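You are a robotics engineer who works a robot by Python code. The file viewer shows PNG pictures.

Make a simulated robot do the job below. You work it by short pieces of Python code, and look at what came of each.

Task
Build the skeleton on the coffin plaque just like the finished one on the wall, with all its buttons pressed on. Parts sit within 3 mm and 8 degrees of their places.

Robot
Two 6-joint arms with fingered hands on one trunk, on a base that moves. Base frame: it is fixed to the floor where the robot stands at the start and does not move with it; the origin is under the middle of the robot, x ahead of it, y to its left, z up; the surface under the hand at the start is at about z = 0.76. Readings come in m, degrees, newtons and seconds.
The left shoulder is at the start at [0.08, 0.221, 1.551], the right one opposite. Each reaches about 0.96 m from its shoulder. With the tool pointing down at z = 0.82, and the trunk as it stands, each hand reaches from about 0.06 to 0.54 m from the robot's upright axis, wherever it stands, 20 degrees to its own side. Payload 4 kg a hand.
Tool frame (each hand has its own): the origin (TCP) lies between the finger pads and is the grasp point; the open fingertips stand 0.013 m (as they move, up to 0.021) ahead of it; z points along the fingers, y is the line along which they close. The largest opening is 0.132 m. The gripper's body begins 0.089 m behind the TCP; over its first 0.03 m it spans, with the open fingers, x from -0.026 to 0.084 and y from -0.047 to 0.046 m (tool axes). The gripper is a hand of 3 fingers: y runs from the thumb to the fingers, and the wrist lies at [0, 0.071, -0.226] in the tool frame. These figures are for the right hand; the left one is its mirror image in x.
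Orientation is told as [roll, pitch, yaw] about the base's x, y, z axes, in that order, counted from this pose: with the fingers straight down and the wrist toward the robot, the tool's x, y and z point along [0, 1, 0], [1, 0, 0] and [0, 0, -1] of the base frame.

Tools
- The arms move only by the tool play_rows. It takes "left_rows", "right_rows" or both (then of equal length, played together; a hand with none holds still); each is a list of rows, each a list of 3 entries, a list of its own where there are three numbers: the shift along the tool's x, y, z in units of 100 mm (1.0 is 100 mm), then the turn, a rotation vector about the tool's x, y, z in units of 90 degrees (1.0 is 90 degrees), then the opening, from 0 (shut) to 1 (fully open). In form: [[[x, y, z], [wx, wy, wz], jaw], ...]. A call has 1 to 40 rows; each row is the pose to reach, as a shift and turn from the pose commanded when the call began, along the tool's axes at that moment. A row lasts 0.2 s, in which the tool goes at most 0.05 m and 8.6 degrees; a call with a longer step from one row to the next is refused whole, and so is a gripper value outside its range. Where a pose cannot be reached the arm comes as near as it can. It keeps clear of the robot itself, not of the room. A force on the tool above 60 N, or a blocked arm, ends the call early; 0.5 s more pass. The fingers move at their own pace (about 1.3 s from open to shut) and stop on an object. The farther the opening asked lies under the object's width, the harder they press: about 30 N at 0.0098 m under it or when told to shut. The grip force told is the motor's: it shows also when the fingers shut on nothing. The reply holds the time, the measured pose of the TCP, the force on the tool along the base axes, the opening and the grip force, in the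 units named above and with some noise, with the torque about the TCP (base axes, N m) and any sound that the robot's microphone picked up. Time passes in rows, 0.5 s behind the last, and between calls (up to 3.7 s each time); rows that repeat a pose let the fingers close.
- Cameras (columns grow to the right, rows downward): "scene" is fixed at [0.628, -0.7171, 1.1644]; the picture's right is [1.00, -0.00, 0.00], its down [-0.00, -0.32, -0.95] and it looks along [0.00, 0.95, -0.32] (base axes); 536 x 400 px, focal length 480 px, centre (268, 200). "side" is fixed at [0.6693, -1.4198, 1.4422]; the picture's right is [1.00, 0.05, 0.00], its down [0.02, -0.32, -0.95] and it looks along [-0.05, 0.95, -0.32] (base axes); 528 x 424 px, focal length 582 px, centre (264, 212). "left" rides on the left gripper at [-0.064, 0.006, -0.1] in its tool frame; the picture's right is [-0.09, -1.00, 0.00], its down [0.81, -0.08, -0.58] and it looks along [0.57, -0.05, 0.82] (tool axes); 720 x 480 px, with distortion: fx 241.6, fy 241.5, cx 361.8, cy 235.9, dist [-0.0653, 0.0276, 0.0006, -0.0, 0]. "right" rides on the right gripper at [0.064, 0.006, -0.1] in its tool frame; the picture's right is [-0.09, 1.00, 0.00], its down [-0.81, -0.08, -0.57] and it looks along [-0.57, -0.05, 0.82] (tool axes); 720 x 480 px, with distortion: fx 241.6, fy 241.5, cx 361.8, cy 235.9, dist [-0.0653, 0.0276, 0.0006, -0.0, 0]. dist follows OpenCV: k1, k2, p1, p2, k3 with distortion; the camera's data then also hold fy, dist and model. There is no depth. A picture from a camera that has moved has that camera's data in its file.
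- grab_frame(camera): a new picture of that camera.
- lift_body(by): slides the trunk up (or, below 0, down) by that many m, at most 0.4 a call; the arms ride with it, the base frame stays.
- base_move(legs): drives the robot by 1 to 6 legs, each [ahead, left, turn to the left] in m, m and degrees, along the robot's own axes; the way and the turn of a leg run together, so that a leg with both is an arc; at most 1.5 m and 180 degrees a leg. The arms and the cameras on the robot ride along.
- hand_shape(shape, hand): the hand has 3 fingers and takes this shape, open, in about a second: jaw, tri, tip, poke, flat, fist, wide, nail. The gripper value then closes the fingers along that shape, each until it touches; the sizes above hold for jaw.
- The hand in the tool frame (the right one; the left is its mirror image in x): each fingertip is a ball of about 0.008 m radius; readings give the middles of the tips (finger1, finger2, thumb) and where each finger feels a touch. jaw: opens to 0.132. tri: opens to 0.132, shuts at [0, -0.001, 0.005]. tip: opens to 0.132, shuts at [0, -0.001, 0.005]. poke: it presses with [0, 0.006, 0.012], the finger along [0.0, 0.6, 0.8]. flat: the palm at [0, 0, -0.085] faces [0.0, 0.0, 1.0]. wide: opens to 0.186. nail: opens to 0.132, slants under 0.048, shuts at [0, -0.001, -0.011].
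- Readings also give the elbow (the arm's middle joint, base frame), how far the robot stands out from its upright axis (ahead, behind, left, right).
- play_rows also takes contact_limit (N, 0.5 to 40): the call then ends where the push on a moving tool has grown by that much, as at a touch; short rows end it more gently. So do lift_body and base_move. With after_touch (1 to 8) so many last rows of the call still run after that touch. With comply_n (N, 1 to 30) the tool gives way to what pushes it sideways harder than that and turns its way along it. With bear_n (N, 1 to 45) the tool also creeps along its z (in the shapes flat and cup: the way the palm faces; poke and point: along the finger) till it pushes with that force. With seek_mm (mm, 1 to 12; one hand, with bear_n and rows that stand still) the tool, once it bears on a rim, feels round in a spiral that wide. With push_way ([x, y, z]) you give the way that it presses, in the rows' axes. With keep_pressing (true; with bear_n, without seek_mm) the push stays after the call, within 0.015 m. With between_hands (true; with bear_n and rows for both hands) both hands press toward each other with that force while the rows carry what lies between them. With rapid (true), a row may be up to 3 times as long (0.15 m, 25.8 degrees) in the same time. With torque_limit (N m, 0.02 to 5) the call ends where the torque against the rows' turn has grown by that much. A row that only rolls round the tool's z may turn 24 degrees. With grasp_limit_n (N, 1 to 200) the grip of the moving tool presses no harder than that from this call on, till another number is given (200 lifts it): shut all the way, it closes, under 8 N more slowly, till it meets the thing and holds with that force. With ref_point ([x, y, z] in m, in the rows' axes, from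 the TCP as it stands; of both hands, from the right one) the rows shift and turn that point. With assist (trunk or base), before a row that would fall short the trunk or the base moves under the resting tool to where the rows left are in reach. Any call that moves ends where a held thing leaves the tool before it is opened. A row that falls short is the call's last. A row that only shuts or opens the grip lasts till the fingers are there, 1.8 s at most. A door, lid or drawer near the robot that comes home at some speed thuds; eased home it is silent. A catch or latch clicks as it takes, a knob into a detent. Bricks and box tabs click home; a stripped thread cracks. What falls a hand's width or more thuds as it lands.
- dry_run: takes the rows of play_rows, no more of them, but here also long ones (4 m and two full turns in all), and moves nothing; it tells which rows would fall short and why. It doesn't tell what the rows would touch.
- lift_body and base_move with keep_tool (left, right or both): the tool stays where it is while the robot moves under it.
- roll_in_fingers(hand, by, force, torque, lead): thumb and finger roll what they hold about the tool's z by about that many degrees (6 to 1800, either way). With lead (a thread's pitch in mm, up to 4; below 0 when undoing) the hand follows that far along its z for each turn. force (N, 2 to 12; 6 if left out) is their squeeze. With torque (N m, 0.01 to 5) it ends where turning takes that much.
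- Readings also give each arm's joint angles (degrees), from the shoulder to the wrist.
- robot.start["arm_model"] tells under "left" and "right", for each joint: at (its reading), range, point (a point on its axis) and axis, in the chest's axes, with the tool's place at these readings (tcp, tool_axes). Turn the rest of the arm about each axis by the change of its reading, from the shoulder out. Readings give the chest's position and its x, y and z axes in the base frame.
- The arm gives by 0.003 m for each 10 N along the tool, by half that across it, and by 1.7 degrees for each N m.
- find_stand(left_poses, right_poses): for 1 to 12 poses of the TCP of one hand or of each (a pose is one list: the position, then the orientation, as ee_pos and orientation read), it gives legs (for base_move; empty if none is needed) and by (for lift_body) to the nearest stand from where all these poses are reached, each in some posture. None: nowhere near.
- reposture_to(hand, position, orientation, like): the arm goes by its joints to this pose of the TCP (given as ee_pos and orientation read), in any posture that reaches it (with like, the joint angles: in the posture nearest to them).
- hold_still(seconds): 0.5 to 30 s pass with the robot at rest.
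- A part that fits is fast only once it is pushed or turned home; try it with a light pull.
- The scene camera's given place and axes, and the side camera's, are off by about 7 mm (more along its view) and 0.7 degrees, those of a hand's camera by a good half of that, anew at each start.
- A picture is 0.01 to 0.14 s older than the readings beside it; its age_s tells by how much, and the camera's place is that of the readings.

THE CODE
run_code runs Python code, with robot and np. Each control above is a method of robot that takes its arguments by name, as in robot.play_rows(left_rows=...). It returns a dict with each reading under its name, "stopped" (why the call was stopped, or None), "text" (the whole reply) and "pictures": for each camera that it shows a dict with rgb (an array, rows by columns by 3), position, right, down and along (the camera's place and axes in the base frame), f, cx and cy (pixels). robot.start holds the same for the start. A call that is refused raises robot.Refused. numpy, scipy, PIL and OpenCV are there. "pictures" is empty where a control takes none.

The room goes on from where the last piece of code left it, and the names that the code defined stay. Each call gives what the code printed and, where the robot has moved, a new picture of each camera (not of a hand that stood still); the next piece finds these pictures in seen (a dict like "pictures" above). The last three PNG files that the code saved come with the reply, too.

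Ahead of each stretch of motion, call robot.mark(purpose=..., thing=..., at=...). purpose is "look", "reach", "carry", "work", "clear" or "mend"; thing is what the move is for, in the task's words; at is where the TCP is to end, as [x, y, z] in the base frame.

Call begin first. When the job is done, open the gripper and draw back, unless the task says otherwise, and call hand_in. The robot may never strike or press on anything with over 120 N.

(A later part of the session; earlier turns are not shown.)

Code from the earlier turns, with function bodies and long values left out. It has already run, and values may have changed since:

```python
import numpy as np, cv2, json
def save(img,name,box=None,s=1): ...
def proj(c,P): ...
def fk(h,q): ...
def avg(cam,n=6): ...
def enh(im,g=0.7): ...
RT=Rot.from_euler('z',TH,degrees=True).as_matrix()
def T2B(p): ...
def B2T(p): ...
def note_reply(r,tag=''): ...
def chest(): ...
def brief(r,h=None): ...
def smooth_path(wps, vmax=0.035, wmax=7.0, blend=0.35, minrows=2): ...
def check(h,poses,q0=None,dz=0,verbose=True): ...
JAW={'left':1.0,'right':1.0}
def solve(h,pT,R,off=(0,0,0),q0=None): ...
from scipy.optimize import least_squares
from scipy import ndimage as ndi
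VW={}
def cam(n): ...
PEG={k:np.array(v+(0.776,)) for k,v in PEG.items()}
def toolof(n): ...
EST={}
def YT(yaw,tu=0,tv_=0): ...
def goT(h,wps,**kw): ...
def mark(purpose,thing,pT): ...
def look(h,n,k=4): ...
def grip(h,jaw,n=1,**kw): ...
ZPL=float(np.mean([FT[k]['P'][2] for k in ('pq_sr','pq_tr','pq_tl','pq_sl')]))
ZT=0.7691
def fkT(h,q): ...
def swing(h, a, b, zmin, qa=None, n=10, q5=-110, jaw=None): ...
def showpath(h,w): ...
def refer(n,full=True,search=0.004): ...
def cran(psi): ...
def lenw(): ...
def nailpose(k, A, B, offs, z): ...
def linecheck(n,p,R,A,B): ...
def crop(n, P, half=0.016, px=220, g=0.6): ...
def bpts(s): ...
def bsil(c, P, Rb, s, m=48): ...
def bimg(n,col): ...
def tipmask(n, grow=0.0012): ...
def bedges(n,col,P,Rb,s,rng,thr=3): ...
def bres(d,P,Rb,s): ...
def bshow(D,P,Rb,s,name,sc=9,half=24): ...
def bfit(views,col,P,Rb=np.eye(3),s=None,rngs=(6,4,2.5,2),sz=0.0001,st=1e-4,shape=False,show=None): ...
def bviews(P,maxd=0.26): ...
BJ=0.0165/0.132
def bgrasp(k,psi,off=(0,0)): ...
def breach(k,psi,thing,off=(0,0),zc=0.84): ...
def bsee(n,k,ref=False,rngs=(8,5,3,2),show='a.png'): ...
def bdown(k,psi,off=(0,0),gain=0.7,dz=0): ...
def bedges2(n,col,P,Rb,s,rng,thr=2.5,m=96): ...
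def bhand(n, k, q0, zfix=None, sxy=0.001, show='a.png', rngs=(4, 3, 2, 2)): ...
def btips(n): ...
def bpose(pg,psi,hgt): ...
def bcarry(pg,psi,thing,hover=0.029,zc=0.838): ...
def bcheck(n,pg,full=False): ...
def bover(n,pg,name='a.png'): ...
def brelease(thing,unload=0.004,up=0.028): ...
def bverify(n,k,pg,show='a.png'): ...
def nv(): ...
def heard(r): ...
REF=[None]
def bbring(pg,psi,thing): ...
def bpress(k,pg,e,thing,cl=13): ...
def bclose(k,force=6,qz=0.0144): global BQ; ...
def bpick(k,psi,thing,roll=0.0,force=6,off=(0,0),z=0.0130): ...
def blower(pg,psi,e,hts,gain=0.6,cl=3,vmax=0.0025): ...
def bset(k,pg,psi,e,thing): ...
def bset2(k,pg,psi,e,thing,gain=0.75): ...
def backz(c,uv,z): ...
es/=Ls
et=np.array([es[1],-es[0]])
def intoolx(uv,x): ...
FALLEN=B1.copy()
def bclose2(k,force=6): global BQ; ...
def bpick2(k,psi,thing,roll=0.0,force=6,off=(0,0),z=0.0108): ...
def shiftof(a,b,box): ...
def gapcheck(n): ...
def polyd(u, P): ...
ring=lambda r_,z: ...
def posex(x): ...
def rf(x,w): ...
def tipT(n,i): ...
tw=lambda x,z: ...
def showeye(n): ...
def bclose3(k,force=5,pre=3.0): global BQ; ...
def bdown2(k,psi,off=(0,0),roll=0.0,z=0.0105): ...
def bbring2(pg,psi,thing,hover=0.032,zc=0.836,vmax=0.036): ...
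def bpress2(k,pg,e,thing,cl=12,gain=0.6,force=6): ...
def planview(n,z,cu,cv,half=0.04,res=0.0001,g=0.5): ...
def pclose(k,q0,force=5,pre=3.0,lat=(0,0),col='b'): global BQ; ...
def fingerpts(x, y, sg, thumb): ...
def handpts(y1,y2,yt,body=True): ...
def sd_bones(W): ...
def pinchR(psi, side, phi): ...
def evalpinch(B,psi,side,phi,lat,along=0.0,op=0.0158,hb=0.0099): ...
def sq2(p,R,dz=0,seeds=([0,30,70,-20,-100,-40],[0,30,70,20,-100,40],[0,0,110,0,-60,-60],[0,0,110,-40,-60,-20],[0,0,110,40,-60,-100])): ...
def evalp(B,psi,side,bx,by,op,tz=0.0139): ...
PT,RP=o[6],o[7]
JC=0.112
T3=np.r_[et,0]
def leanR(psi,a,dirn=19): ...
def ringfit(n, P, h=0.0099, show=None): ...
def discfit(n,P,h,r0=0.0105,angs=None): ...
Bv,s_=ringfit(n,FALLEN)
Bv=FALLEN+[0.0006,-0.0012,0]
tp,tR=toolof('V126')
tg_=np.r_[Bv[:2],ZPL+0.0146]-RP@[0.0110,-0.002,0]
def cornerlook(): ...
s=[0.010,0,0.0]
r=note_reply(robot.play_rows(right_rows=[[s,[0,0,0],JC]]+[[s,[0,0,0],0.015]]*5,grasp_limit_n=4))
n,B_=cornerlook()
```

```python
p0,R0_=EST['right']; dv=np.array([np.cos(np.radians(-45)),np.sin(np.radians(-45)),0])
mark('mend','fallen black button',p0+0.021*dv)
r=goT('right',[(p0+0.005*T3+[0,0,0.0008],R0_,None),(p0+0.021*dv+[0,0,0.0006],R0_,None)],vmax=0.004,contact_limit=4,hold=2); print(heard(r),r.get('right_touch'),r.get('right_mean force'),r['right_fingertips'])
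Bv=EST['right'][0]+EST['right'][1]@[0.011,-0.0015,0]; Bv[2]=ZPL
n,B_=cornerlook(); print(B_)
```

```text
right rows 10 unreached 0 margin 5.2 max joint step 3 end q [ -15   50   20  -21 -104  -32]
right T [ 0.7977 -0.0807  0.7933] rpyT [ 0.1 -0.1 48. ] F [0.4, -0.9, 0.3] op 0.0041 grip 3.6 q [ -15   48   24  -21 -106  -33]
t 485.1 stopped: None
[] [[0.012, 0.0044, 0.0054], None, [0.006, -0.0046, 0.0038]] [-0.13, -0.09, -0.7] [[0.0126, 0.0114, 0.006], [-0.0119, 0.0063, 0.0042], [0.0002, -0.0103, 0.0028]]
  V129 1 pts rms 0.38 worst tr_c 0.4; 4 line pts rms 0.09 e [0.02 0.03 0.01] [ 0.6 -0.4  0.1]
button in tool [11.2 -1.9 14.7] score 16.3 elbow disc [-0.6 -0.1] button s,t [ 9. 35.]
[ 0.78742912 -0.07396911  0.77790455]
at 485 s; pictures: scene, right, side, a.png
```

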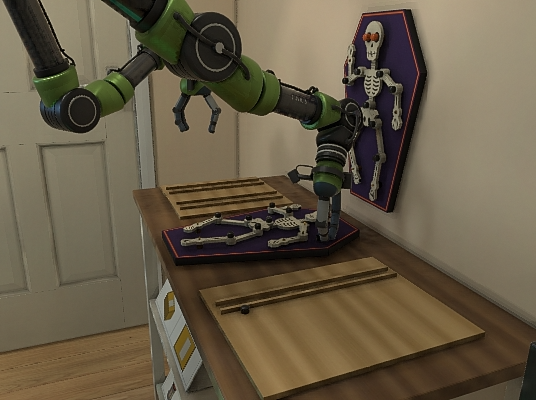

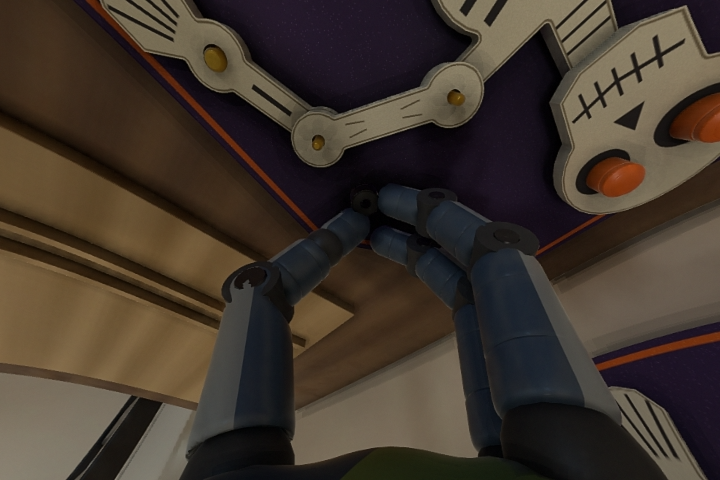

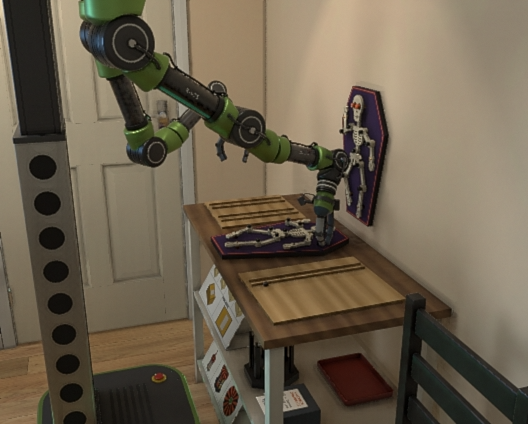

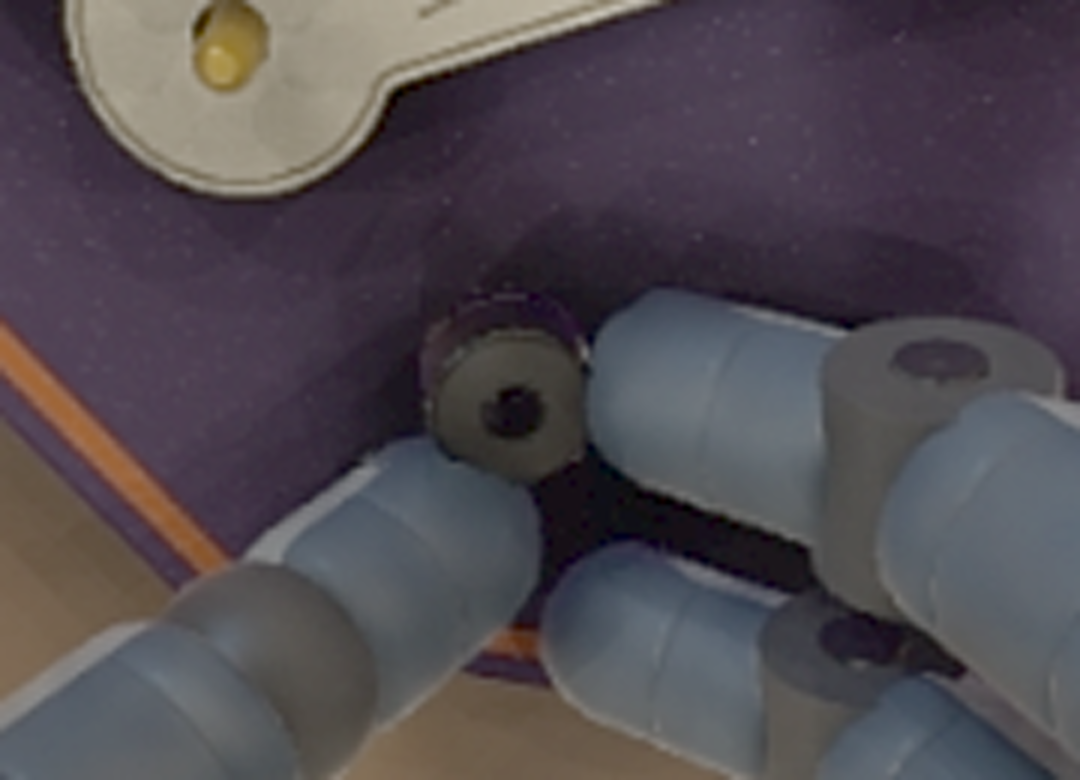

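```python
FB=B_.copy(); PSI=-75; Rq=YT(PSI); Pq=np.r_[FB[:2],ZPL+0.0145]-Rq@[-0.0062,0.0005,0]
p0,R0_=EST['right']; print(sq2(Pq,Rq),sq2(Pq+[0,0,0.02],Rq))
for psi in (-66,-75,-85):
    for loc in ([0.70,-0.34],[0.74,-0.34]):
        print(psi,loc,[sq2(np.r_[loc,ZT+0.015],pinchR(psi,-1,ph)) for ph in (0,35,72)])
def pathinfo(w,vmax=0.03,wmax=7.5,show=True,op=0.0165):
    p0,R0_=EST['right']; path=smooth_path([(T2B(p0),RT@R0_,0)]+[(T2B(a),RT@b,0) for a,b,c_ in w],vmax,wmax); q,m,bad,jump=check('right',path); C_,Rr_,i_=handpts(op,op,-op-0.001); o=[]
    for p_,R_,j_ in path:
        Rt_=RT.T@R_; W_=B2T(p_)+C_@Rt_.T; onp=(W_[:,1]>-0.125); fl=np.where(onp,ZPL,np.where(W_[:,1]>-0.268,0.777,ZT))
        o.append(((sd_bones(W_)-Rr_).min()*1e3,(W_[:,2]-Rr_-fl).min()*1e3,(W_[:,0]+Rr_).max()))
        if show: print(np.round(B2T(p_),3),'tilt %.0f'%np.degrees(np.arccos(-Rt_[2,2])),'bones %.1f floor %.1f umax %.3f'%o[-1])
    return m,np.array(o)
a=(p0+[0,0,0.014],R0_); b=(Pq+[0,0,0.020],Rq)
w=[(a[0],a[1],BJ)]+swing('right',a,b,0.826,n=8,q5=-110)
showpath('right',w); m,o=pathinfo(w)
```

```text
[-5, 33, 53, 39, -93, 79] m22 [-5, 32, 57, 39, -96, 82] m19
-66 [0.7, -0.34] ['[24, 25, 65, 29, -118, 49] m-3', '[31, 4, 88, 38, -98, 28] m17', '[40, -5, 81, 62, -75, -15] m40']
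-66 [0.74, -0.34] ['[22, 32, 52, 29, -113, 48] m2', '[28, 10, 81, 38, -95, 29] m20', '[36, 0, 76, 63, -71, -13] m44']
-75 [0.7, -0.34] ['[25, 23, 67, 33, -114, 58] m1', '[30, 2, 91, 38, -92, 36] m23', '[36, -9, 85, 63, -64, -9] m51']
-75 [0.74, -0.34] ['[23, 30, 55, 33, -109, 57] m6', '[27, 7, 85, 38, -89, 37] m26', '[32, -4, 80, 63, -60, -7] m55']
-85 [0.7, -0.34] ['[26, 21, 70, 36, -110, 66] m5', '[27, 0, 94, 37, -84, 46] m31', '[30, -12, 88, 63, -50, -1] m54']
-85 [0.74, -0.34] ['[24, 28, 59, 36, -105, 66] m10', '[25, 5, 87, 37, -82, 47] m33', '[26, -7, 83, 62, -47, 2] m59']
    [ 0.797 -0.08   0.807] [ 0. -0. 48.] tilt 0 wrist [ 0.84 -0.03  1.03]
    [ 0.803 -0.078  0.813] [-6.  2. 43.] tilt 6 wrist [ 0.84 -0.01  1.04]
    [ 0.806 -0.076  0.816] [-26.   5.  42.] tilt 27 wrist [0.81 0.06 1.01]
    [ 0.805 -0.075  0.816] [ 22.   6. -21.] tilt 22 wrist [ 0.86 -0.19  1.02]
    [ 0.802 -0.075  0.819] [  7.   5. -27.] tilt 9 wrist [ 0.87 -0.14  1.04]
    [ 0.796 -0.075  0.825] [ 12. -10. -34.] tilt 16 wrist [ 0.8  -0.13  1.05]
    [ 0.795 -0.074  0.825] [  4.  -1. -45.] tilt 4 wrist [ 0.83 -0.13  1.05]
code50:17: RuntimeWarning: invalid value encountered in arccos
  for p,R,j in w: print('   ',np.round(p,3),np.round(rpyT(R)),'tilt %.0f'%np.degrees(np.arccos(-R[2,2])),'wrist',np.round(p+R@[0,0.071,-0.226],2))
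    [ 0.794 -0.073  0.82 ] [ -0.  -0. -58.] tilt nan wrist [ 0.83 -0.13  1.05]
    [ 0.793 -0.072  0.812] [  0.   0. -75.] tilt 0 wrist [ 0.81 -0.14  1.04]
right rows 28 unreached 6 margin -40.2 max joint step 15 end q [ -5  75 -33  47 -60  49]
[ 0.797 -0.08   0.8  ] tilt 0 bones 23.7 floor 8.0 umax 0.899
[ 0.8   -0.079  0.81 ] tilt 3 bones 27.0 floor 16.5 umax 0.899
[ 0.803 -0.078  0.813] tilt 10 bones 29.7 floor 18.0 umax 0.892
[ 0.804 -0.077  0.814] tilt 17 bones 31.3 floor 17.4 umax 0.877
[ 0.805 -0.076  0.816] tilt 23 bones 32.2 floor 17.2 umax 0.867
[ 0.806 -0.076  0.816] tilt 23 bones 31.3 floor 17.9 umax 0.872
[ 0.806 -0.076  0.816] tilt 19 bones 29.4 floor 19.1 umax 0.886
[ 0.806 -0.076  0.816] tilt 15 bones 27.5 floor 20.4 umax 0.899
[ 0.806 -0.076  0.816] tilt 10 bones 25.8 floor 21.7 umax 0.910
[ 0.806 -0.076  0.816] tilt 6 bones 24.4 floor 23.0 umax 0.918
[ 0.806 -0.076  0.816] tilt 2 bones 23.3 floor 23.3 umax 0.924
[ 0.806 -0.075  0.816] tilt 4 bones 22.6 floor 23.3 umax 0.928
[ 0.806 -0.075  0.816] tilt 8 bones 22.2 floor 22.0 umax 0.929
[ 0.805 -0.075  0.816] tilt 13 bones 22.2 floor 20.6 umax 0.928
[ 0.805 -0.075  0.816] tilt 17 bones 22.6 floor 19.2 umax 0.924
[ 0.805 -0.075  0.816] tilt 21 bones 23.3 floor 18.2 umax 0.918
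[ 0.804 -0.075  0.817] tilt 17 bones 23.4 floor 19.8 umax 0.919
[ 0.802 -0.075  0.819] tilt 11 bones 23.0 floor 23.0 umax 0.920
[ 0.8   -0.075  0.821] tilt 9 bones 22.2 floor 26.6 umax 0.901
[ 0.797 -0.075  0.823] tilt 12 bones 21.4 floor 28.8 umax 0.869
[ 0.796 -0.075  0.825] tilt 13 bones 21.6 floor 29.8 umax 0.860
[ 0.795 -0.074  0.825] tilt 8 bones 21.9 floor 31.2 umax 0.875
[ 0.795 -0.074  0.824] tilt 3 bones 21.8 floor 31.7 umax 0.887
[ 0.794 -0.073  0.822] tilt 1 bones 20.1 floor 29.7 umax 0.887
[ 0.794 -0.073  0.819] tilt 0 bones 18.3 floor 26.9 umax 0.884
[ 0.793 -0.072  0.816] tilt 0 bones 17.0 floor 23.5 umax 0.879
[ 0.793 -0.072  0.813] tilt 0 bones 16.0 floor 21.0 umax 0.880
[ 0.793 -0.072  0.812] tilt 0 bones 15.7 floor 20.2 umax 0.880
at 485 s; pictures: none, as the robot has not moved
```

```python
from scipy.interpolate import CubicSpline
PSI=-85; Rq=YT(PSI); Pq=np.r_[FB[:2],ZPL+0.0145]-Rq@[-0.0062,0.0005,0]
a=(p0+[-0.001,0,0.013],R0_); b=(Pq+[0,0,0.018],Rq)
qa=solve('right',a[0],RT@a[1],q0=[-15,45,28,-21,-108,-32])[0]; qb=solve('right',b[0],RT@b[1],q0=[-5,33,53,39,-93,79])[0]; print(np.round(qa),np.round(qb))
ts_=[0,0.3,0.65,1]; Q_=[qa,[-13,38,44,-3,-110,0],[-8,33,53,24,-106,48],qb]; cs_=CubicSpline(ts_,np.array(Q_,float),bc_type='natural')
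w=[(a[0],a[1],None)]+[fkT('right',cs_(t_))+(None,) for t_ in np.linspace(0,1,11)[1:-1]]+[(b[0],b[1],None)]
m,o=pathinfo(w,wmax=7.8)
```

```text
[ -15.   47.   29.  -21. -110.  -34.] [ -5.  29.  61.  40. -90.  90.]
right rows 20 unreached 0 margin 4.8 max joint step 7 end q [ -5  30  61  40 -90  90]
[ 0.796 -0.08   0.8  ] tilt 0 bones 23.1 floor 8.0 umax 0.899
[ 0.798 -0.078  0.802] tilt 2 bones 22.4 floor 9.0 umax 0.896
[ 0.8   -0.075  0.796] tilt 6 bones 18.0 floor 2.2 umax 0.890
[ 0.802 -0.073  0.792] tilt 8 bones 11.3 floor -3.0 umax 0.885
[ 0.802 -0.072  0.789] tilt 11 bones 5.4 floor -6.6 umax 0.880
[ 0.801 -0.072  0.787] tilt 12 bones 0.8 floor -9.2 umax 0.876
[ 0.8   -0.073  0.786] tilt 13 bones -3.9 floor -10.4 umax 0.874
[ 0.798 -0.074  0.785] tilt 13 bones -7.3 floor -11.1 umax 0.871
[ 0.796 -0.076  0.785] tilt 13 bones -9.7 floor -10.8 umax 0.870
[ 0.794 -0.078  0.786] tilt 12 bones -12.1 floor -10.2 umax 0.869
[ 0.792 -0.079  0.787] tilt 11 bones -11.6 floor -8.9 umax 0.868
[ 0.79  -0.08   0.788] tilt 10 bones -10.0 floor -7.3 umax 0.867
[ 0.788 -0.081  0.79 ] tilt 9 bones -8.3 floor -5.0 umax 0.866
[ 0.788 -0.081  0.792] tilt 8 bones -4.7 floor -2.4 umax 0.864
[ 0.788 -0.081  0.795] tilt 7 bones -1.1 floor 0.7 umax 0.863
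[ 0.789 -0.08   0.798] tilt 5 bones 3.2 floor 4.3 umax 0.866
[ 0.79  -0.079  0.802] tilt 4 bones 8.0 floor 8.3 umax 0.872
[ 0.792 -0.076  0.806] tilt 2 bones 13.0 floor 13.1 umax 0.877
[ 0.793 -0.074  0.809] tilt 0 bones 16.4 floor 16.9 umax 0.879
[ 0.794 -0.073  0.81 ] tilt 0 bones 17.4 floor 18.2 umax 0.880
at 485 s; pictures: none, as the robot has not moved
```

```python
def wristswing(a,b,qa,qb,bump,q5=-110,n=10):
    cp,cR=chest(); out=[]; q=np.array(qa,float)
    for t in np.linspace(0,1,n+1)[1:-1]:
        qq=qa*(1-t)+qb*t; qq[4]=qa[4]+(qb[4]-qa[4])*t**3; qq[4]=max(qq[4],q5); pt=a[0]*(1-t)+b[0]*t+np.array(bump)*np.sin(np.pi*t)**0.8; pc=cR.T@(T2B(pt)-cp)
        x=least_squares(lambda x:(fk('right',np.r_[x,qq[3:]])[0]-pc)*1e3,q[:3]+[0,-3,8]).x; q=np.r_[x,qq[3:]]; out.append(fkT('right',q)+(None,))
    return out
w=[(a[0],a[1],None)]+wristswing(a,b,qa,qb,[0.004,-0.012,0.016])+[(b[0],b[1],None)]
m,o=pathinfo(w,wmax=7.8)
```

```text
right rows 21 unreached 5 margin -38.8 max joint step 15 end q [ -5  76 -37  53 -54  52]
[ 0.796 -0.08   0.8  ] tilt 0 bones 23.1 floor 7.8 umax 0.899
[ 0.796 -0.082  0.808] tilt 0 bones 24.9 floor 15.7 umax 0.903
[ 0.797 -0.084  0.812] tilt 1 bones 26.2 floor 19.4 umax 0.911
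[ 0.798 -0.085  0.815] tilt 2 bones 27.0 floor 22.1 umax 0.915
[ 0.798 -0.087  0.818] tilt 3 bones 27.5 floor 24.4 umax 0.918
[ 0.799 -0.088  0.82 ] tilt 4 bones 27.8 floor 26.3 umax 0.921
[ 0.799 -0.088  0.821] tilt 6 bones 27.8 floor 27.7 umax 0.923
[ 0.799 -0.089  0.823] tilt 7 bones 27.6 floor 28.9 umax 0.924
[ 0.799 -0.089  0.823] tilt 8 bones 27.0 floor 29.5 umax 0.926
[ 0.799 -0.088  0.824] tilt 9 bones 26.4 floor 29.9 umax 0.927
[ 0.799 -0.088  0.824] tilt 10 bones 25.4 floor 29.8 umax 0.928
[ 0.798 -0.087  0.823] tilt 11 bones 24.4 floor 29.3 umax 0.928
[ 0.798 -0.086  0.823] tilt 12 bones 23.4 floor 28.5 umax 0.928
[ 0.797 -0.084  0.822] tilt 12 bones 22.5 floor 27.2 umax 0.928
[ 0.797 -0.082  0.82 ] tilt 13 bones 21.2 floor 25.7 umax 0.928
[ 0.796 -0.081  0.818] tilt 13 bones 20.1 floor 23.7 umax 0.927
[ 0.796 -0.079  0.816] tilt 14 bones 19.8 floor 21.7 umax 0.923
[ 0.795 -0.077  0.814] tilt 10 bones 19.3 floor 20.4 umax 0.905
[ 0.794 -0.075  0.812] tilt 5 bones 18.2 floor 19.4 umax 0.890
[ 0.794 -0.073  0.811] tilt 1 bones 17.6 floor 18.5 umax 0.882
[ 0.794 -0.073  0.81 ] tilt 0 bones 17.4 floor 18.2 umax 0.880
at 485 s; pictures: none, as the robot has not moved
```

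```python
for j2 in (25,30,35,40,45,50):
    print(j2,[(j4,np.round(fkT('right',[-12,j2,j4,0,-110,0])[0][[0,2]],3).tolist()) for j4 in (35,45,55,65,75)])
Q_=[qa,[-13,38,56,-3,-109,-2],[-8,32,63,22,-104,45],qb]; cs_=CubicSpline([0,0.33,0.68,1],np.array(Q_,float),bc_type='natural')
w=[(a[0],a[1],None)]+[fkT('right',cs_(t_))+(None,) for t_ in np.linspace(0,1,11)[1:-1]]+[(b[0],b[1],None)]
m,o=pathinfo(w,wmax=7.8)
```

```text
25 [(35, [0.595, 0.641]), (45, [0.663, 0.677]), (55, [0.723, 0.724]), (65, [0.775, 0.781]), (75, [0.816, 0.846])]
30 [(35, [0.656, 0.675]), (45, [0.721, 0.717]), (55, [0.777, 0.769]), (65, [0.824, 0.831]), (75, [0.86, 0.899])]
35 [(35, [0.715, 0.715]), (45, [0.775, 0.762]), (55, [0.827, 0.819]), (65, [0.868, 0.885]), (75, [0.898, 0.956])]
40 [(35, [0.769, 0.76]), (45, [0.826, 0.812]), (55, [0.873, 0.873]), (65, [0.908, 0.942]), (75, [0.931, 1.016])]
45 [(35, [0.82, 0.809]), (45, [0.872, 0.866]), (55, [0.913, 0.932]), (65, [0.943, 1.003]), (75, [0.96, 1.079])]
50 [(35, [0.866, 0.863]), (45, [0.913, 0.924]), (55, [0.949, 0.993]), (65, [0.972, 1.067]), (75, [0.982, 1.144])]
right rows 22 unreached 0 margin 4.9 max joint step 8 end q [ -5  30  61  40 -90  90]
[ 0.796 -0.08   0.8  ] tilt 0 bones 23.2 floor 7.7 umax 0.899
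[ 0.806 -0.076  0.811] tilt 3 bones 29.8 floor 17.4 umax 0.899
[ 0.823 -0.068  0.82 ] tilt 9 bones 41.3 floor 25.1 umax 0.899
[ 0.837 -0.062  0.831] tilt 14 bones 40.1 floor 34.4 umax 0.897
[ 0.849 -0.057  0.841] tilt 18 bones 45.9 floor 44.0 umax 0.894
[ 0.857 -0.055  0.851] tilt 22 bones 54.9 floor 52.6 umax 0.895
[ 0.862 -0.055  0.857] tilt 25 bones 63.1 floor 58.6 umax 0.897
[ 0.863 -0.057  0.861] tilt 26 bones 65.1 floor 61.8 umax 0.897
[ 0.862 -0.06   0.861] tilt 27 bones 65.9 floor 61.5 umax 0.894
[ 0.859 -0.064  0.859] tilt 27 bones 66.3 floor 59.5 umax 0.892
[ 0.854 -0.068  0.855] tilt 26 bones 64.9 floor 55.8 umax 0.889
[ 0.849 -0.072  0.85 ] tilt 24 bones 60.4 floor 51.4 umax 0.884
[ 0.843 -0.076  0.845] tilt 23 bones 55.5 floor 46.6 umax 0.879
[ 0.836 -0.079  0.839] tilt 20 bones 50.6 floor 41.6 umax 0.873
[ 0.83  -0.081  0.834] tilt 18 bones 45.6 floor 37.0 umax 0.873
[ 0.824 -0.082  0.829] tilt 16 bones 40.9 floor 32.7 umax 0.876
[ 0.818 -0.082  0.824] tilt 13 bones 36.6 floor 28.8 umax 0.879
[ 0.812 -0.081  0.82 ] tilt 10 bones 32.3 floor 25.3 umax 0.881
[ 0.806 -0.079  0.816] tilt 7 bones 27.7 floor 22.4 umax 0.882
[ 0.799 -0.076  0.813] tilt 3 bones 22.8 floor 20.2 umax 0.882
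[ 0.795 -0.074  0.811] tilt 1 bones 18.7 floor 18.7 umax 0.880
[ 0.794 -0.073  0.81 ] tilt 0 bones 17.4 floor 18.2 umax 0.880
at 485 s; pictures: none, as the robot has not moved
```

```python
a=(p0+[0,0,0.015],R0_); qa=solve('right',a[0],RT@a[1],q0=[-15,45,28,-21,-108,-32])[0]
Q_=[qa,[-13.5,36.5,55,-3,-109,-2],[-8,31,63,22,-104,45],qb]; cs_=CubicSpline([0,0.33,0.68,1],np.array(Q_,float),bc_type='natural')
w=[(a[0],a[1],None)]+[fkT('right',cs_(t_))+(None,) for t_ in np.linspace(0,1,11)[1:-1]]+[(b[0],b[1],None)]
m,o=pathinfo(w,wmax=7.5,show=False); print(np.round(o.min(0),1),np.round(o[:,2].max(),3),np.round(o[:,1],0))
assert m>3 and o[2:,1].min()>14 and o[:,2].max()<0.902
mark('mend','fallen black button',Pq)
r=grip('right',BJ,2)
r=goT('right',w,vmax=0.03,wmax=7.5,hold=2); print(heard(r))
Bv=FB.copy(); n,B_=cornerlook(); print(np.round((B_-FB)*1e3,1))
```

```text
right rows 22 unreached 0 margin 4.7 max joint step 8 end q [ -5  30  61  40 -90  90]
[17.4  8.   0.9] 0.899 [ 8. 16. 19. 23. 28. 34. 37. 40. 40. 40. 38. 36. 34. 31. 29. 26. 24. 22. 20. 19. 18. 18.]
right T [ 0.7976 -0.0806  0.7933] rpyT [ 0.1 -0.1 48. ] F [0.4, 0.0, 0.1] op 0.0162 grip 0.1 q [ -15   48   24  -21 -106  -33]
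t 486.5 stopped: None
['right_mean force: [0.29, -0.14, -0.02]', 'right_ft_torque: [0.0, 0.01, 0.0]', 'right_fingertips: [[0.0118, 0.0173, 0.0061], [-0.013, 0.0156, 0.0046], [0.0002, -0.0172, 0.0036]]', "right joints allow a turn about the tool's z of: [0.0, -130.0]"]
right rows 24 unreached 0 margin 4.7 max joint step 8 end q [ -5  30  61  40 -90  90]
right T [ 0.793  -0.0722  0.8107] rpyT [ -0.1  -0.3 -84.8] F [1.1, 0.6, 0.8] op 0.0162 grip 0.1 q [ -5  29  62  40 -91  91]
t 492.1 stopped: None
[]
  V130 3 pts rms 0.48 worst tr_c 0.7; 14 line pts rms 0.09 e [ 0.04 -0.05 -0.02] [-0.3  0.3 -0. ]
button in tool [-5.9  0.5 32.4] score 18.0 elbow disc [-0.1 -0.3] button s,t [ 8.7 33.4]
[-1.   0.4  0. ]
at 492 s; pictures: scene, right, side, a.png
```

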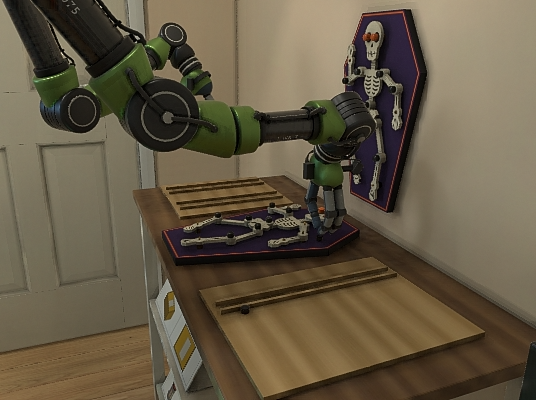

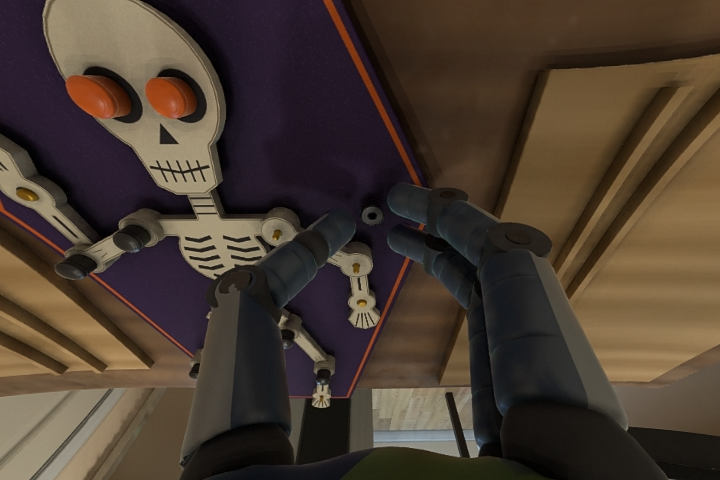

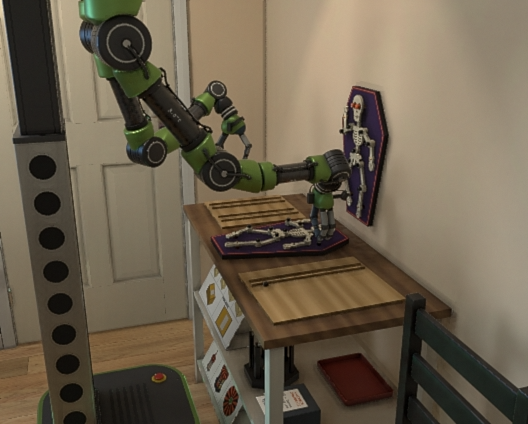

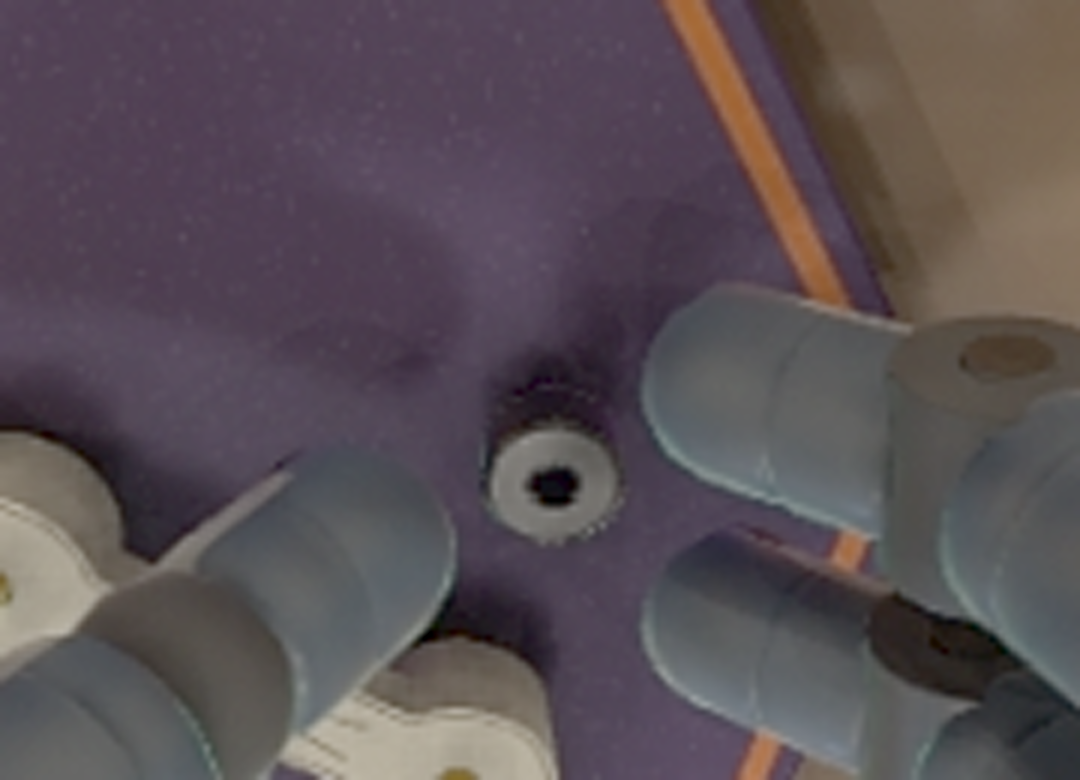

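```python
Bv=B_.copy(); tp,tR=EST['right']; t=np.r_[Bv[:2],ZPL+0.0120]-Rq@[-0.0060,0.0008,0]
r=goT('right',[(t+[0,0,0.008],Rq,None),(t,Rq,None)],vmax=0.004,wmax=2,contact_limit=2.2,hold=1); print(heard(r),r.get('right_touch'))
n,B_=cornerlook(); tp,tR=EST['right']; q=tR.T@(B_-tp)
if abs(q[0]+0.0060)<0.0018 and abs(q[1]-0.0008)<0.002 and q[2]<0.0155:
    r=grip('right',0.0,5,grasp_limit_n=5); Bv=B_+tR@[0,0.001,0]; n,B_=cornerlook(); REF[0]=n
```

```text
right rows 9 unreached 0 margin 24.5 max joint step 1 end q [ -5  30  57  40 -88  88]
right T [ 0.7919 -0.0714  0.7926] rpyT [  0.   -0.3 -84.8] F [0.4, 0.3, 0.4] op 0.0165 grip 0.1 q [ -5  29  59  40 -89  88]
t 494.3 stopped: stopped in row 9 (right hand): the force on the tool changed by as much as was asked; the commanded pose now lies on the row's line, as far along as the tool got
[] None
  V131 3 pts rms 0.15 worst tr_c 0.2; 14 line pts rms 0.07 e [ 0.04 -0.04  0.01] [-0.  -0.4 -0.2]
button in tool [-6.2 -0.5 14.6] score 18.0 elbow disc [-0.8 -0.2] button s,t [ 8.9 33.4]
right T [ 0.7917 -0.0715  0.7926] rpyT [  0.   -0.3 -84.8] F [-0.2, -0.4, 0.4] op 0.0062 grip 4.9 q [ -5  29  59  40 -89  88]
t 496.0 stopped: None
['right_mean force: [-0.18, -0.05, 0.15]', 'right_ft_torque: [0.03, 0.0, 0.0]', 'right_fingertips: [[0.0123, 0.0056, 0.0029], [-0.012, 0.0121, 0.0049], [-0.0003, -0.0121, 0.0037]]', 'right_touch: [-, [-0.0085, 0.0067, 0.0051], [-0.0028, -0.0059, 0.0035]]', "right joints allow a turn about the tool's z of: [70.0, -60.0]"]
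  V132 3 pts rms 0.15 worst tr_a 0.2; 14 line pts rms 0.09 e [ 0.04 -0.04  0.  ] [-0.  -0.4 -0.2]
button in tool [-6.3  0.9 14.6] score 18.0 elbow disc [-0.8 -0.2] button s,t [ 7.6 34. ]
at 496 s; pictures: scene, right, side, a.png
```

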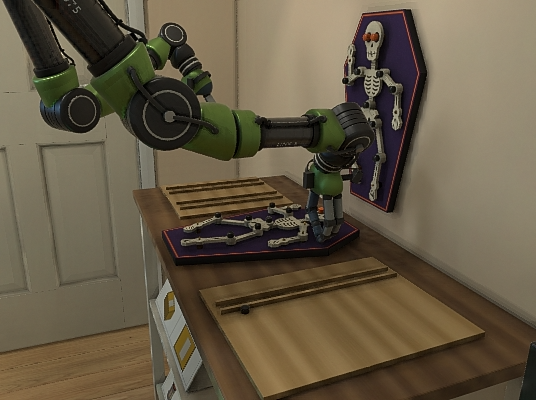

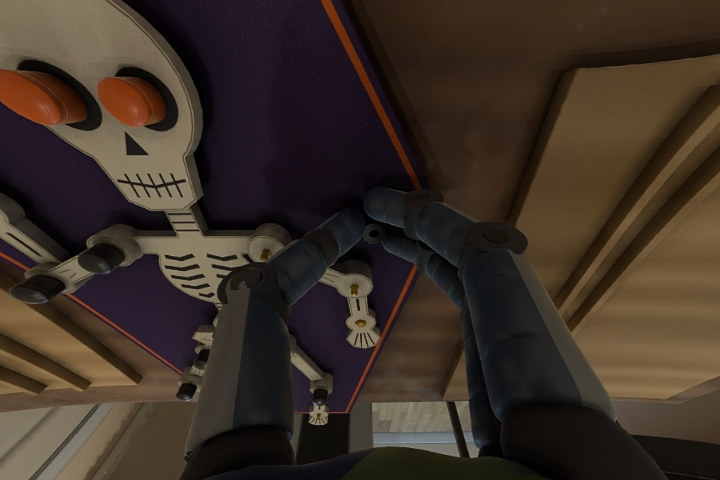

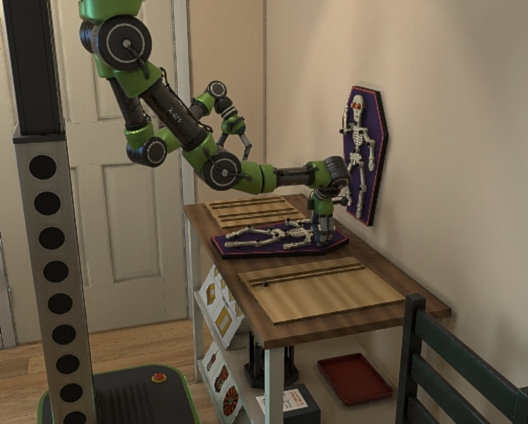

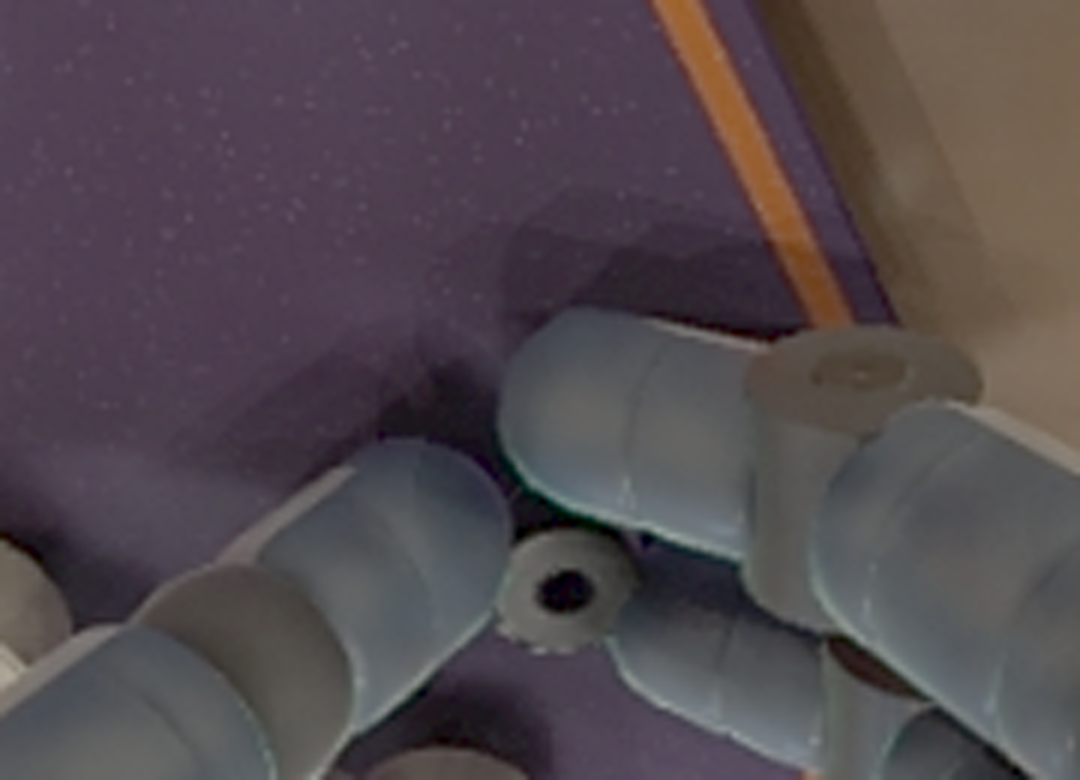

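```python
C0=np.array([-0.0062,0.0003,0.0043]); FL=np.array([0.745,-0.352]); PSI=-85
def ppose(xy,h,phi,psi=None): R_=pinchR(PSI if psi is None else psi,-1,phi); return np.r_[xy,ZT+h]-R_@C0,R_
def floorclear(phi,y1,y2,yt):
    C_,Rr_,i_=handpts(y1,y2,yt); R_=pinchR(PSI,-1,phi); z=((C_-C0)@R_.T)[:,2]-Rr_; k=z.argmin(); return round(z[k]*1e3,1),i_[k],np.round(C_[k]*1e3)
for ph in (0,20,40,55,60,65,70,75): print(ph,floorclear(ph,0.005,0.0121,-0.0121),floorclear(ph,0.0165,0.0165,-0.0175))
p0,R0_=EST['right']; c_=p0+R0_@C0
w=[(p0+[0,-0.004,0.010],R0_,None),ppose([0.78,-0.14],0.033,8)+(None,),ppose([0.755,-0.29],0.030,52)+(None,),ppose(FL,0.020,70)+(None,)]
m,o=pathinfo(w,vmax=0.03,wmax=6,op=0.0125)
```

```text
0 (np.float64(-9.9), np.int64(2), array([ -4., -12.,  14.])) (np.float64(-10.0), np.int64(2), array([ -4., -18.,  14.]))
20 (np.float64(-10.5), np.int64(1), array([-16.,  12.,  14.])) (np.float64(-11.5), np.int64(2), array([ -4., -18.,  14.]))
40 (np.float64(-10.0), np.int64(1), array([-16.,  12.,  14.])) (np.float64(-11.5), np.int64(2), array([ -4., -18.,  14.]))
55 (np.float64(-8.9), np.int64(1), array([-16.,  12.,  14.])) (np.float64(-10.7), np.int64(2), array([ -4., -18.,  14.]))
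60 (np.float64(-8.4), np.int64(1), array([-16.,  12.,  14.])) (np.float64(-10.2), np.int64(2), array([ -4., -18.,  14.]))
65 (np.float64(-9.0), np.int64(2), array([ -2., -29., -13.])) (np.float64(-10.2), np.int64(2), array([ -2., -33., -14.]))
70 (np.float64(-10.7), np.int64(2), array([ -2., -29., -13.])) (np.float64(-12.1), np.int64(2), array([ -2., -33., -14.]))
75 (np.float64(-13.9), np.int64(2), array([ -3., -44., -42.])) (np.float64(-15.0), np.int64(2), array([ -3., -46., -42.]))
right rows 15 unreached 0 margin 23.8 max joint step 11 end q [ 27  -6  86  58 -50   7]
[ 0.792 -0.076  0.8  ] tilt 0 bones 13.6 floor 7.5 umax 0.878
[ 0.79  -0.097  0.804] tilt 3 bones 19.9 floor 11.4 umax 0.872
[ 0.787 -0.125  0.806] tilt 6 bones 30.2 floor 13.0 umax 0.863
[ 0.783 -0.15   0.807] tilt 11 bones 44.8 floor 14.2 umax 0.852
[ 0.779 -0.17   0.807] tilt 17 bones 55.7 floor 13.5 umax 0.838
[ 0.775 -0.19   0.807] tilt 23 bones 67.7 floor 13.0 umax 0.823
[ 0.772 -0.209  0.807] tilt 29 bones 82.6 floor 12.6 umax 0.808
[ 0.768 -0.229  0.806] tilt 35 bones 99.1 floor 12.4 umax 0.792
[ 0.764 -0.249  0.806] tilt 41 bones 116.4 floor 12.3 umax 0.785
[ 0.76  -0.269  0.806] tilt 47 bones 131.9 floor 12.5 umax 0.780
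[ 0.756 -0.289  0.805] tilt 52 bones 146.8 floor 14.7 umax 0.776
[ 0.752 -0.309  0.802] tilt 58 bones 159.3 floor 16.9 umax 0.771
[ 0.748 -0.329  0.799] tilt 64 bones 173.9 floor 14.1 umax 0.766
[ 0.745 -0.344  0.797] tilt 69 bones 185.8 floor 10.2 umax 0.762
[ 0.744 -0.349  0.796] tilt 70 bones 189.8 floor 8.9 umax 0.761
at 496 s; pictures: none, as the robot has not moved
```

```python
mark('mend','fallen black button',ppose(FL,0.011,70)[0])
r=goT('right',w,vmax=0.026,wmax=5,hold=2); print(heard(r),r.get('right_touch'),r['right_fingertips'])
def fliplook(prev=None):
    n=nv(); look('right',n,6); VW[n]['out']=True; EST['right']=toolof(n); tp,tR=EST['right']; print('pinch centre',np.round(tp+tR@C0-[0,0,ZT],4),'tilt %.1f'%np.degrees(np.arccos(-tR[2,2])))
    save(np.hstack([cv2.resize(enh(cam(m)['rgb'][185:275,330:420],0.5),None,fx=7,fy=7,interpolation=cv2.INTER_CUBIC) for m in (prev or REF[0],n)]),'a.png')
    a2,_=avg('scene',8); uv=proj(a2,T2B(tp+tR@C0)).astype(int); save(cv2.resize(enh(a2['rgb'][uv[1]-35:uv[1]+25,uv[0]-55:uv[0]+35],0.6),None,fx=11,fy=11,interpolation=cv2.INTER_CUBIC),'b.png'); return n
n=fliplook()
```

```text
right rows 20 unreached 0 margin 23.9 max joint step 10 end q [ 27  -6  86  58 -50   7]
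right T [ 0.7458 -0.3484  0.796 ] rpyT [  67.8  -23.8 -101.2] F [-1.0, -0.5, -0.4] op 0.0067 grip 5.1 q [ 27  -6  86  57 -50   8]
t 500.9 stopped: None
[] [None, [-0.0088, 0.0058, 0.0041], [-0.0027, -0.0055, 0.0042]] [[0.0123, 0.0056, 0.0029], [-0.012, 0.0121, 0.0049], [-0.0003, -0.0121, 0.0037]]
pinch centre [ 0.7467 -0.3522  0.0208] tilt 69.9
at 501 s; pictures: scene, right, side, a.png, b.png
```

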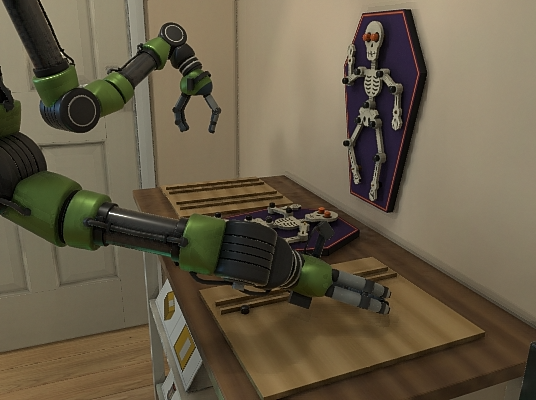

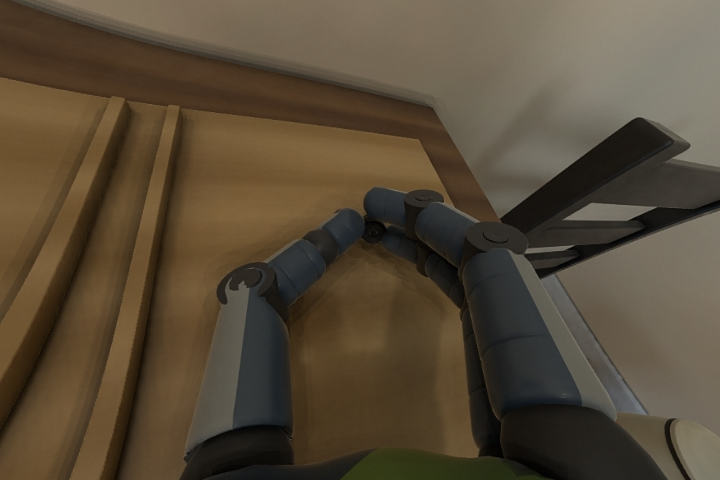

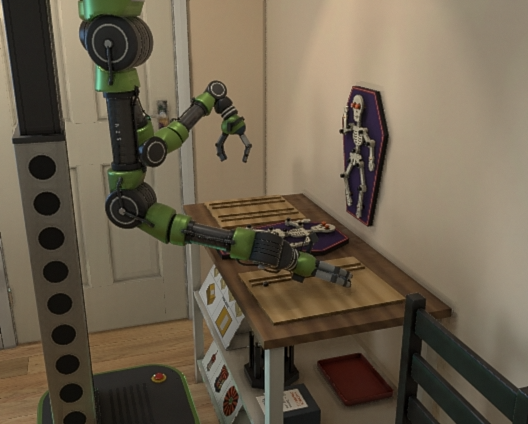

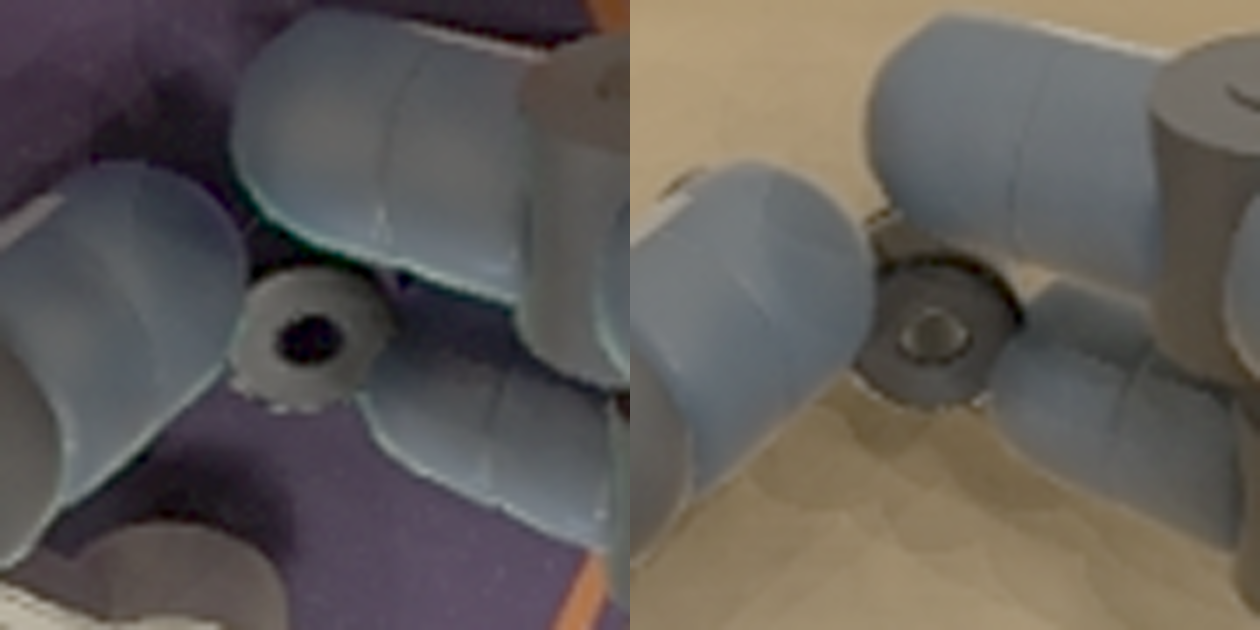

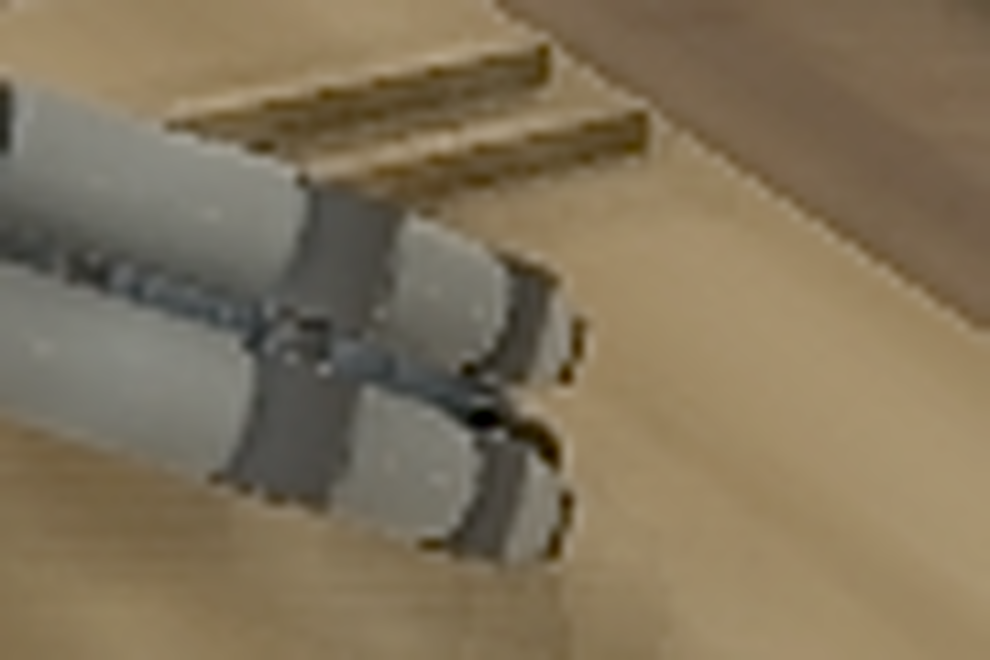

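```python
HD=np.array([np.cos(np.radians(PSI-115.3)),np.sin(np.radians(PSI-115.3))]); print(HD)
tp,tR=EST['right']; c_=tp+tR@C0
w=[ppose(c_[:2]+0.002*HD,0.0140,66)+(None,),ppose(c_[:2]+0.015*HD,0.0065,66)+(None,)]
r=goT('right',w,vmax=0.003,wmax=1.5,contact_limit=2.5,hold=1); print(heard(r),r.get('right_touch'),r['right_fingertips'])
n=fliplook(n)
```

```text
[-0.93788893  0.34693565]
right rows 11 unreached 0 margin 59.2 max joint step 2 end q [ 27  -7  86  55 -52  12]
right T [ 0.7351 -0.3434  0.784 ] rpyT [ 63.8 -23.2 -99.4] F [0.5, 0.5, 0.6] op 0.0068 grip 4.7 q [ 27  -7  87  54 -52  12]
t 503.4 stopped: stopped in row 10 (right hand): the force on the tool changed by as much as was asked; the commanded pose now lies on the row's line, as far along as the tool got
[] [None, [-0.009, 0.0066, 0.0048], [-0.0036, -0.0095, 0.0046]] [[0.0123, 0.0056, 0.0029], [-0.012, 0.0121, 0.0049], [-0.0003, -0.0121, 0.0037]]
pinch centre [ 0.7355 -0.3469  0.0081] tilt 66.2
at 503 s; pictures: scene, right, side, a.png, b.png
```

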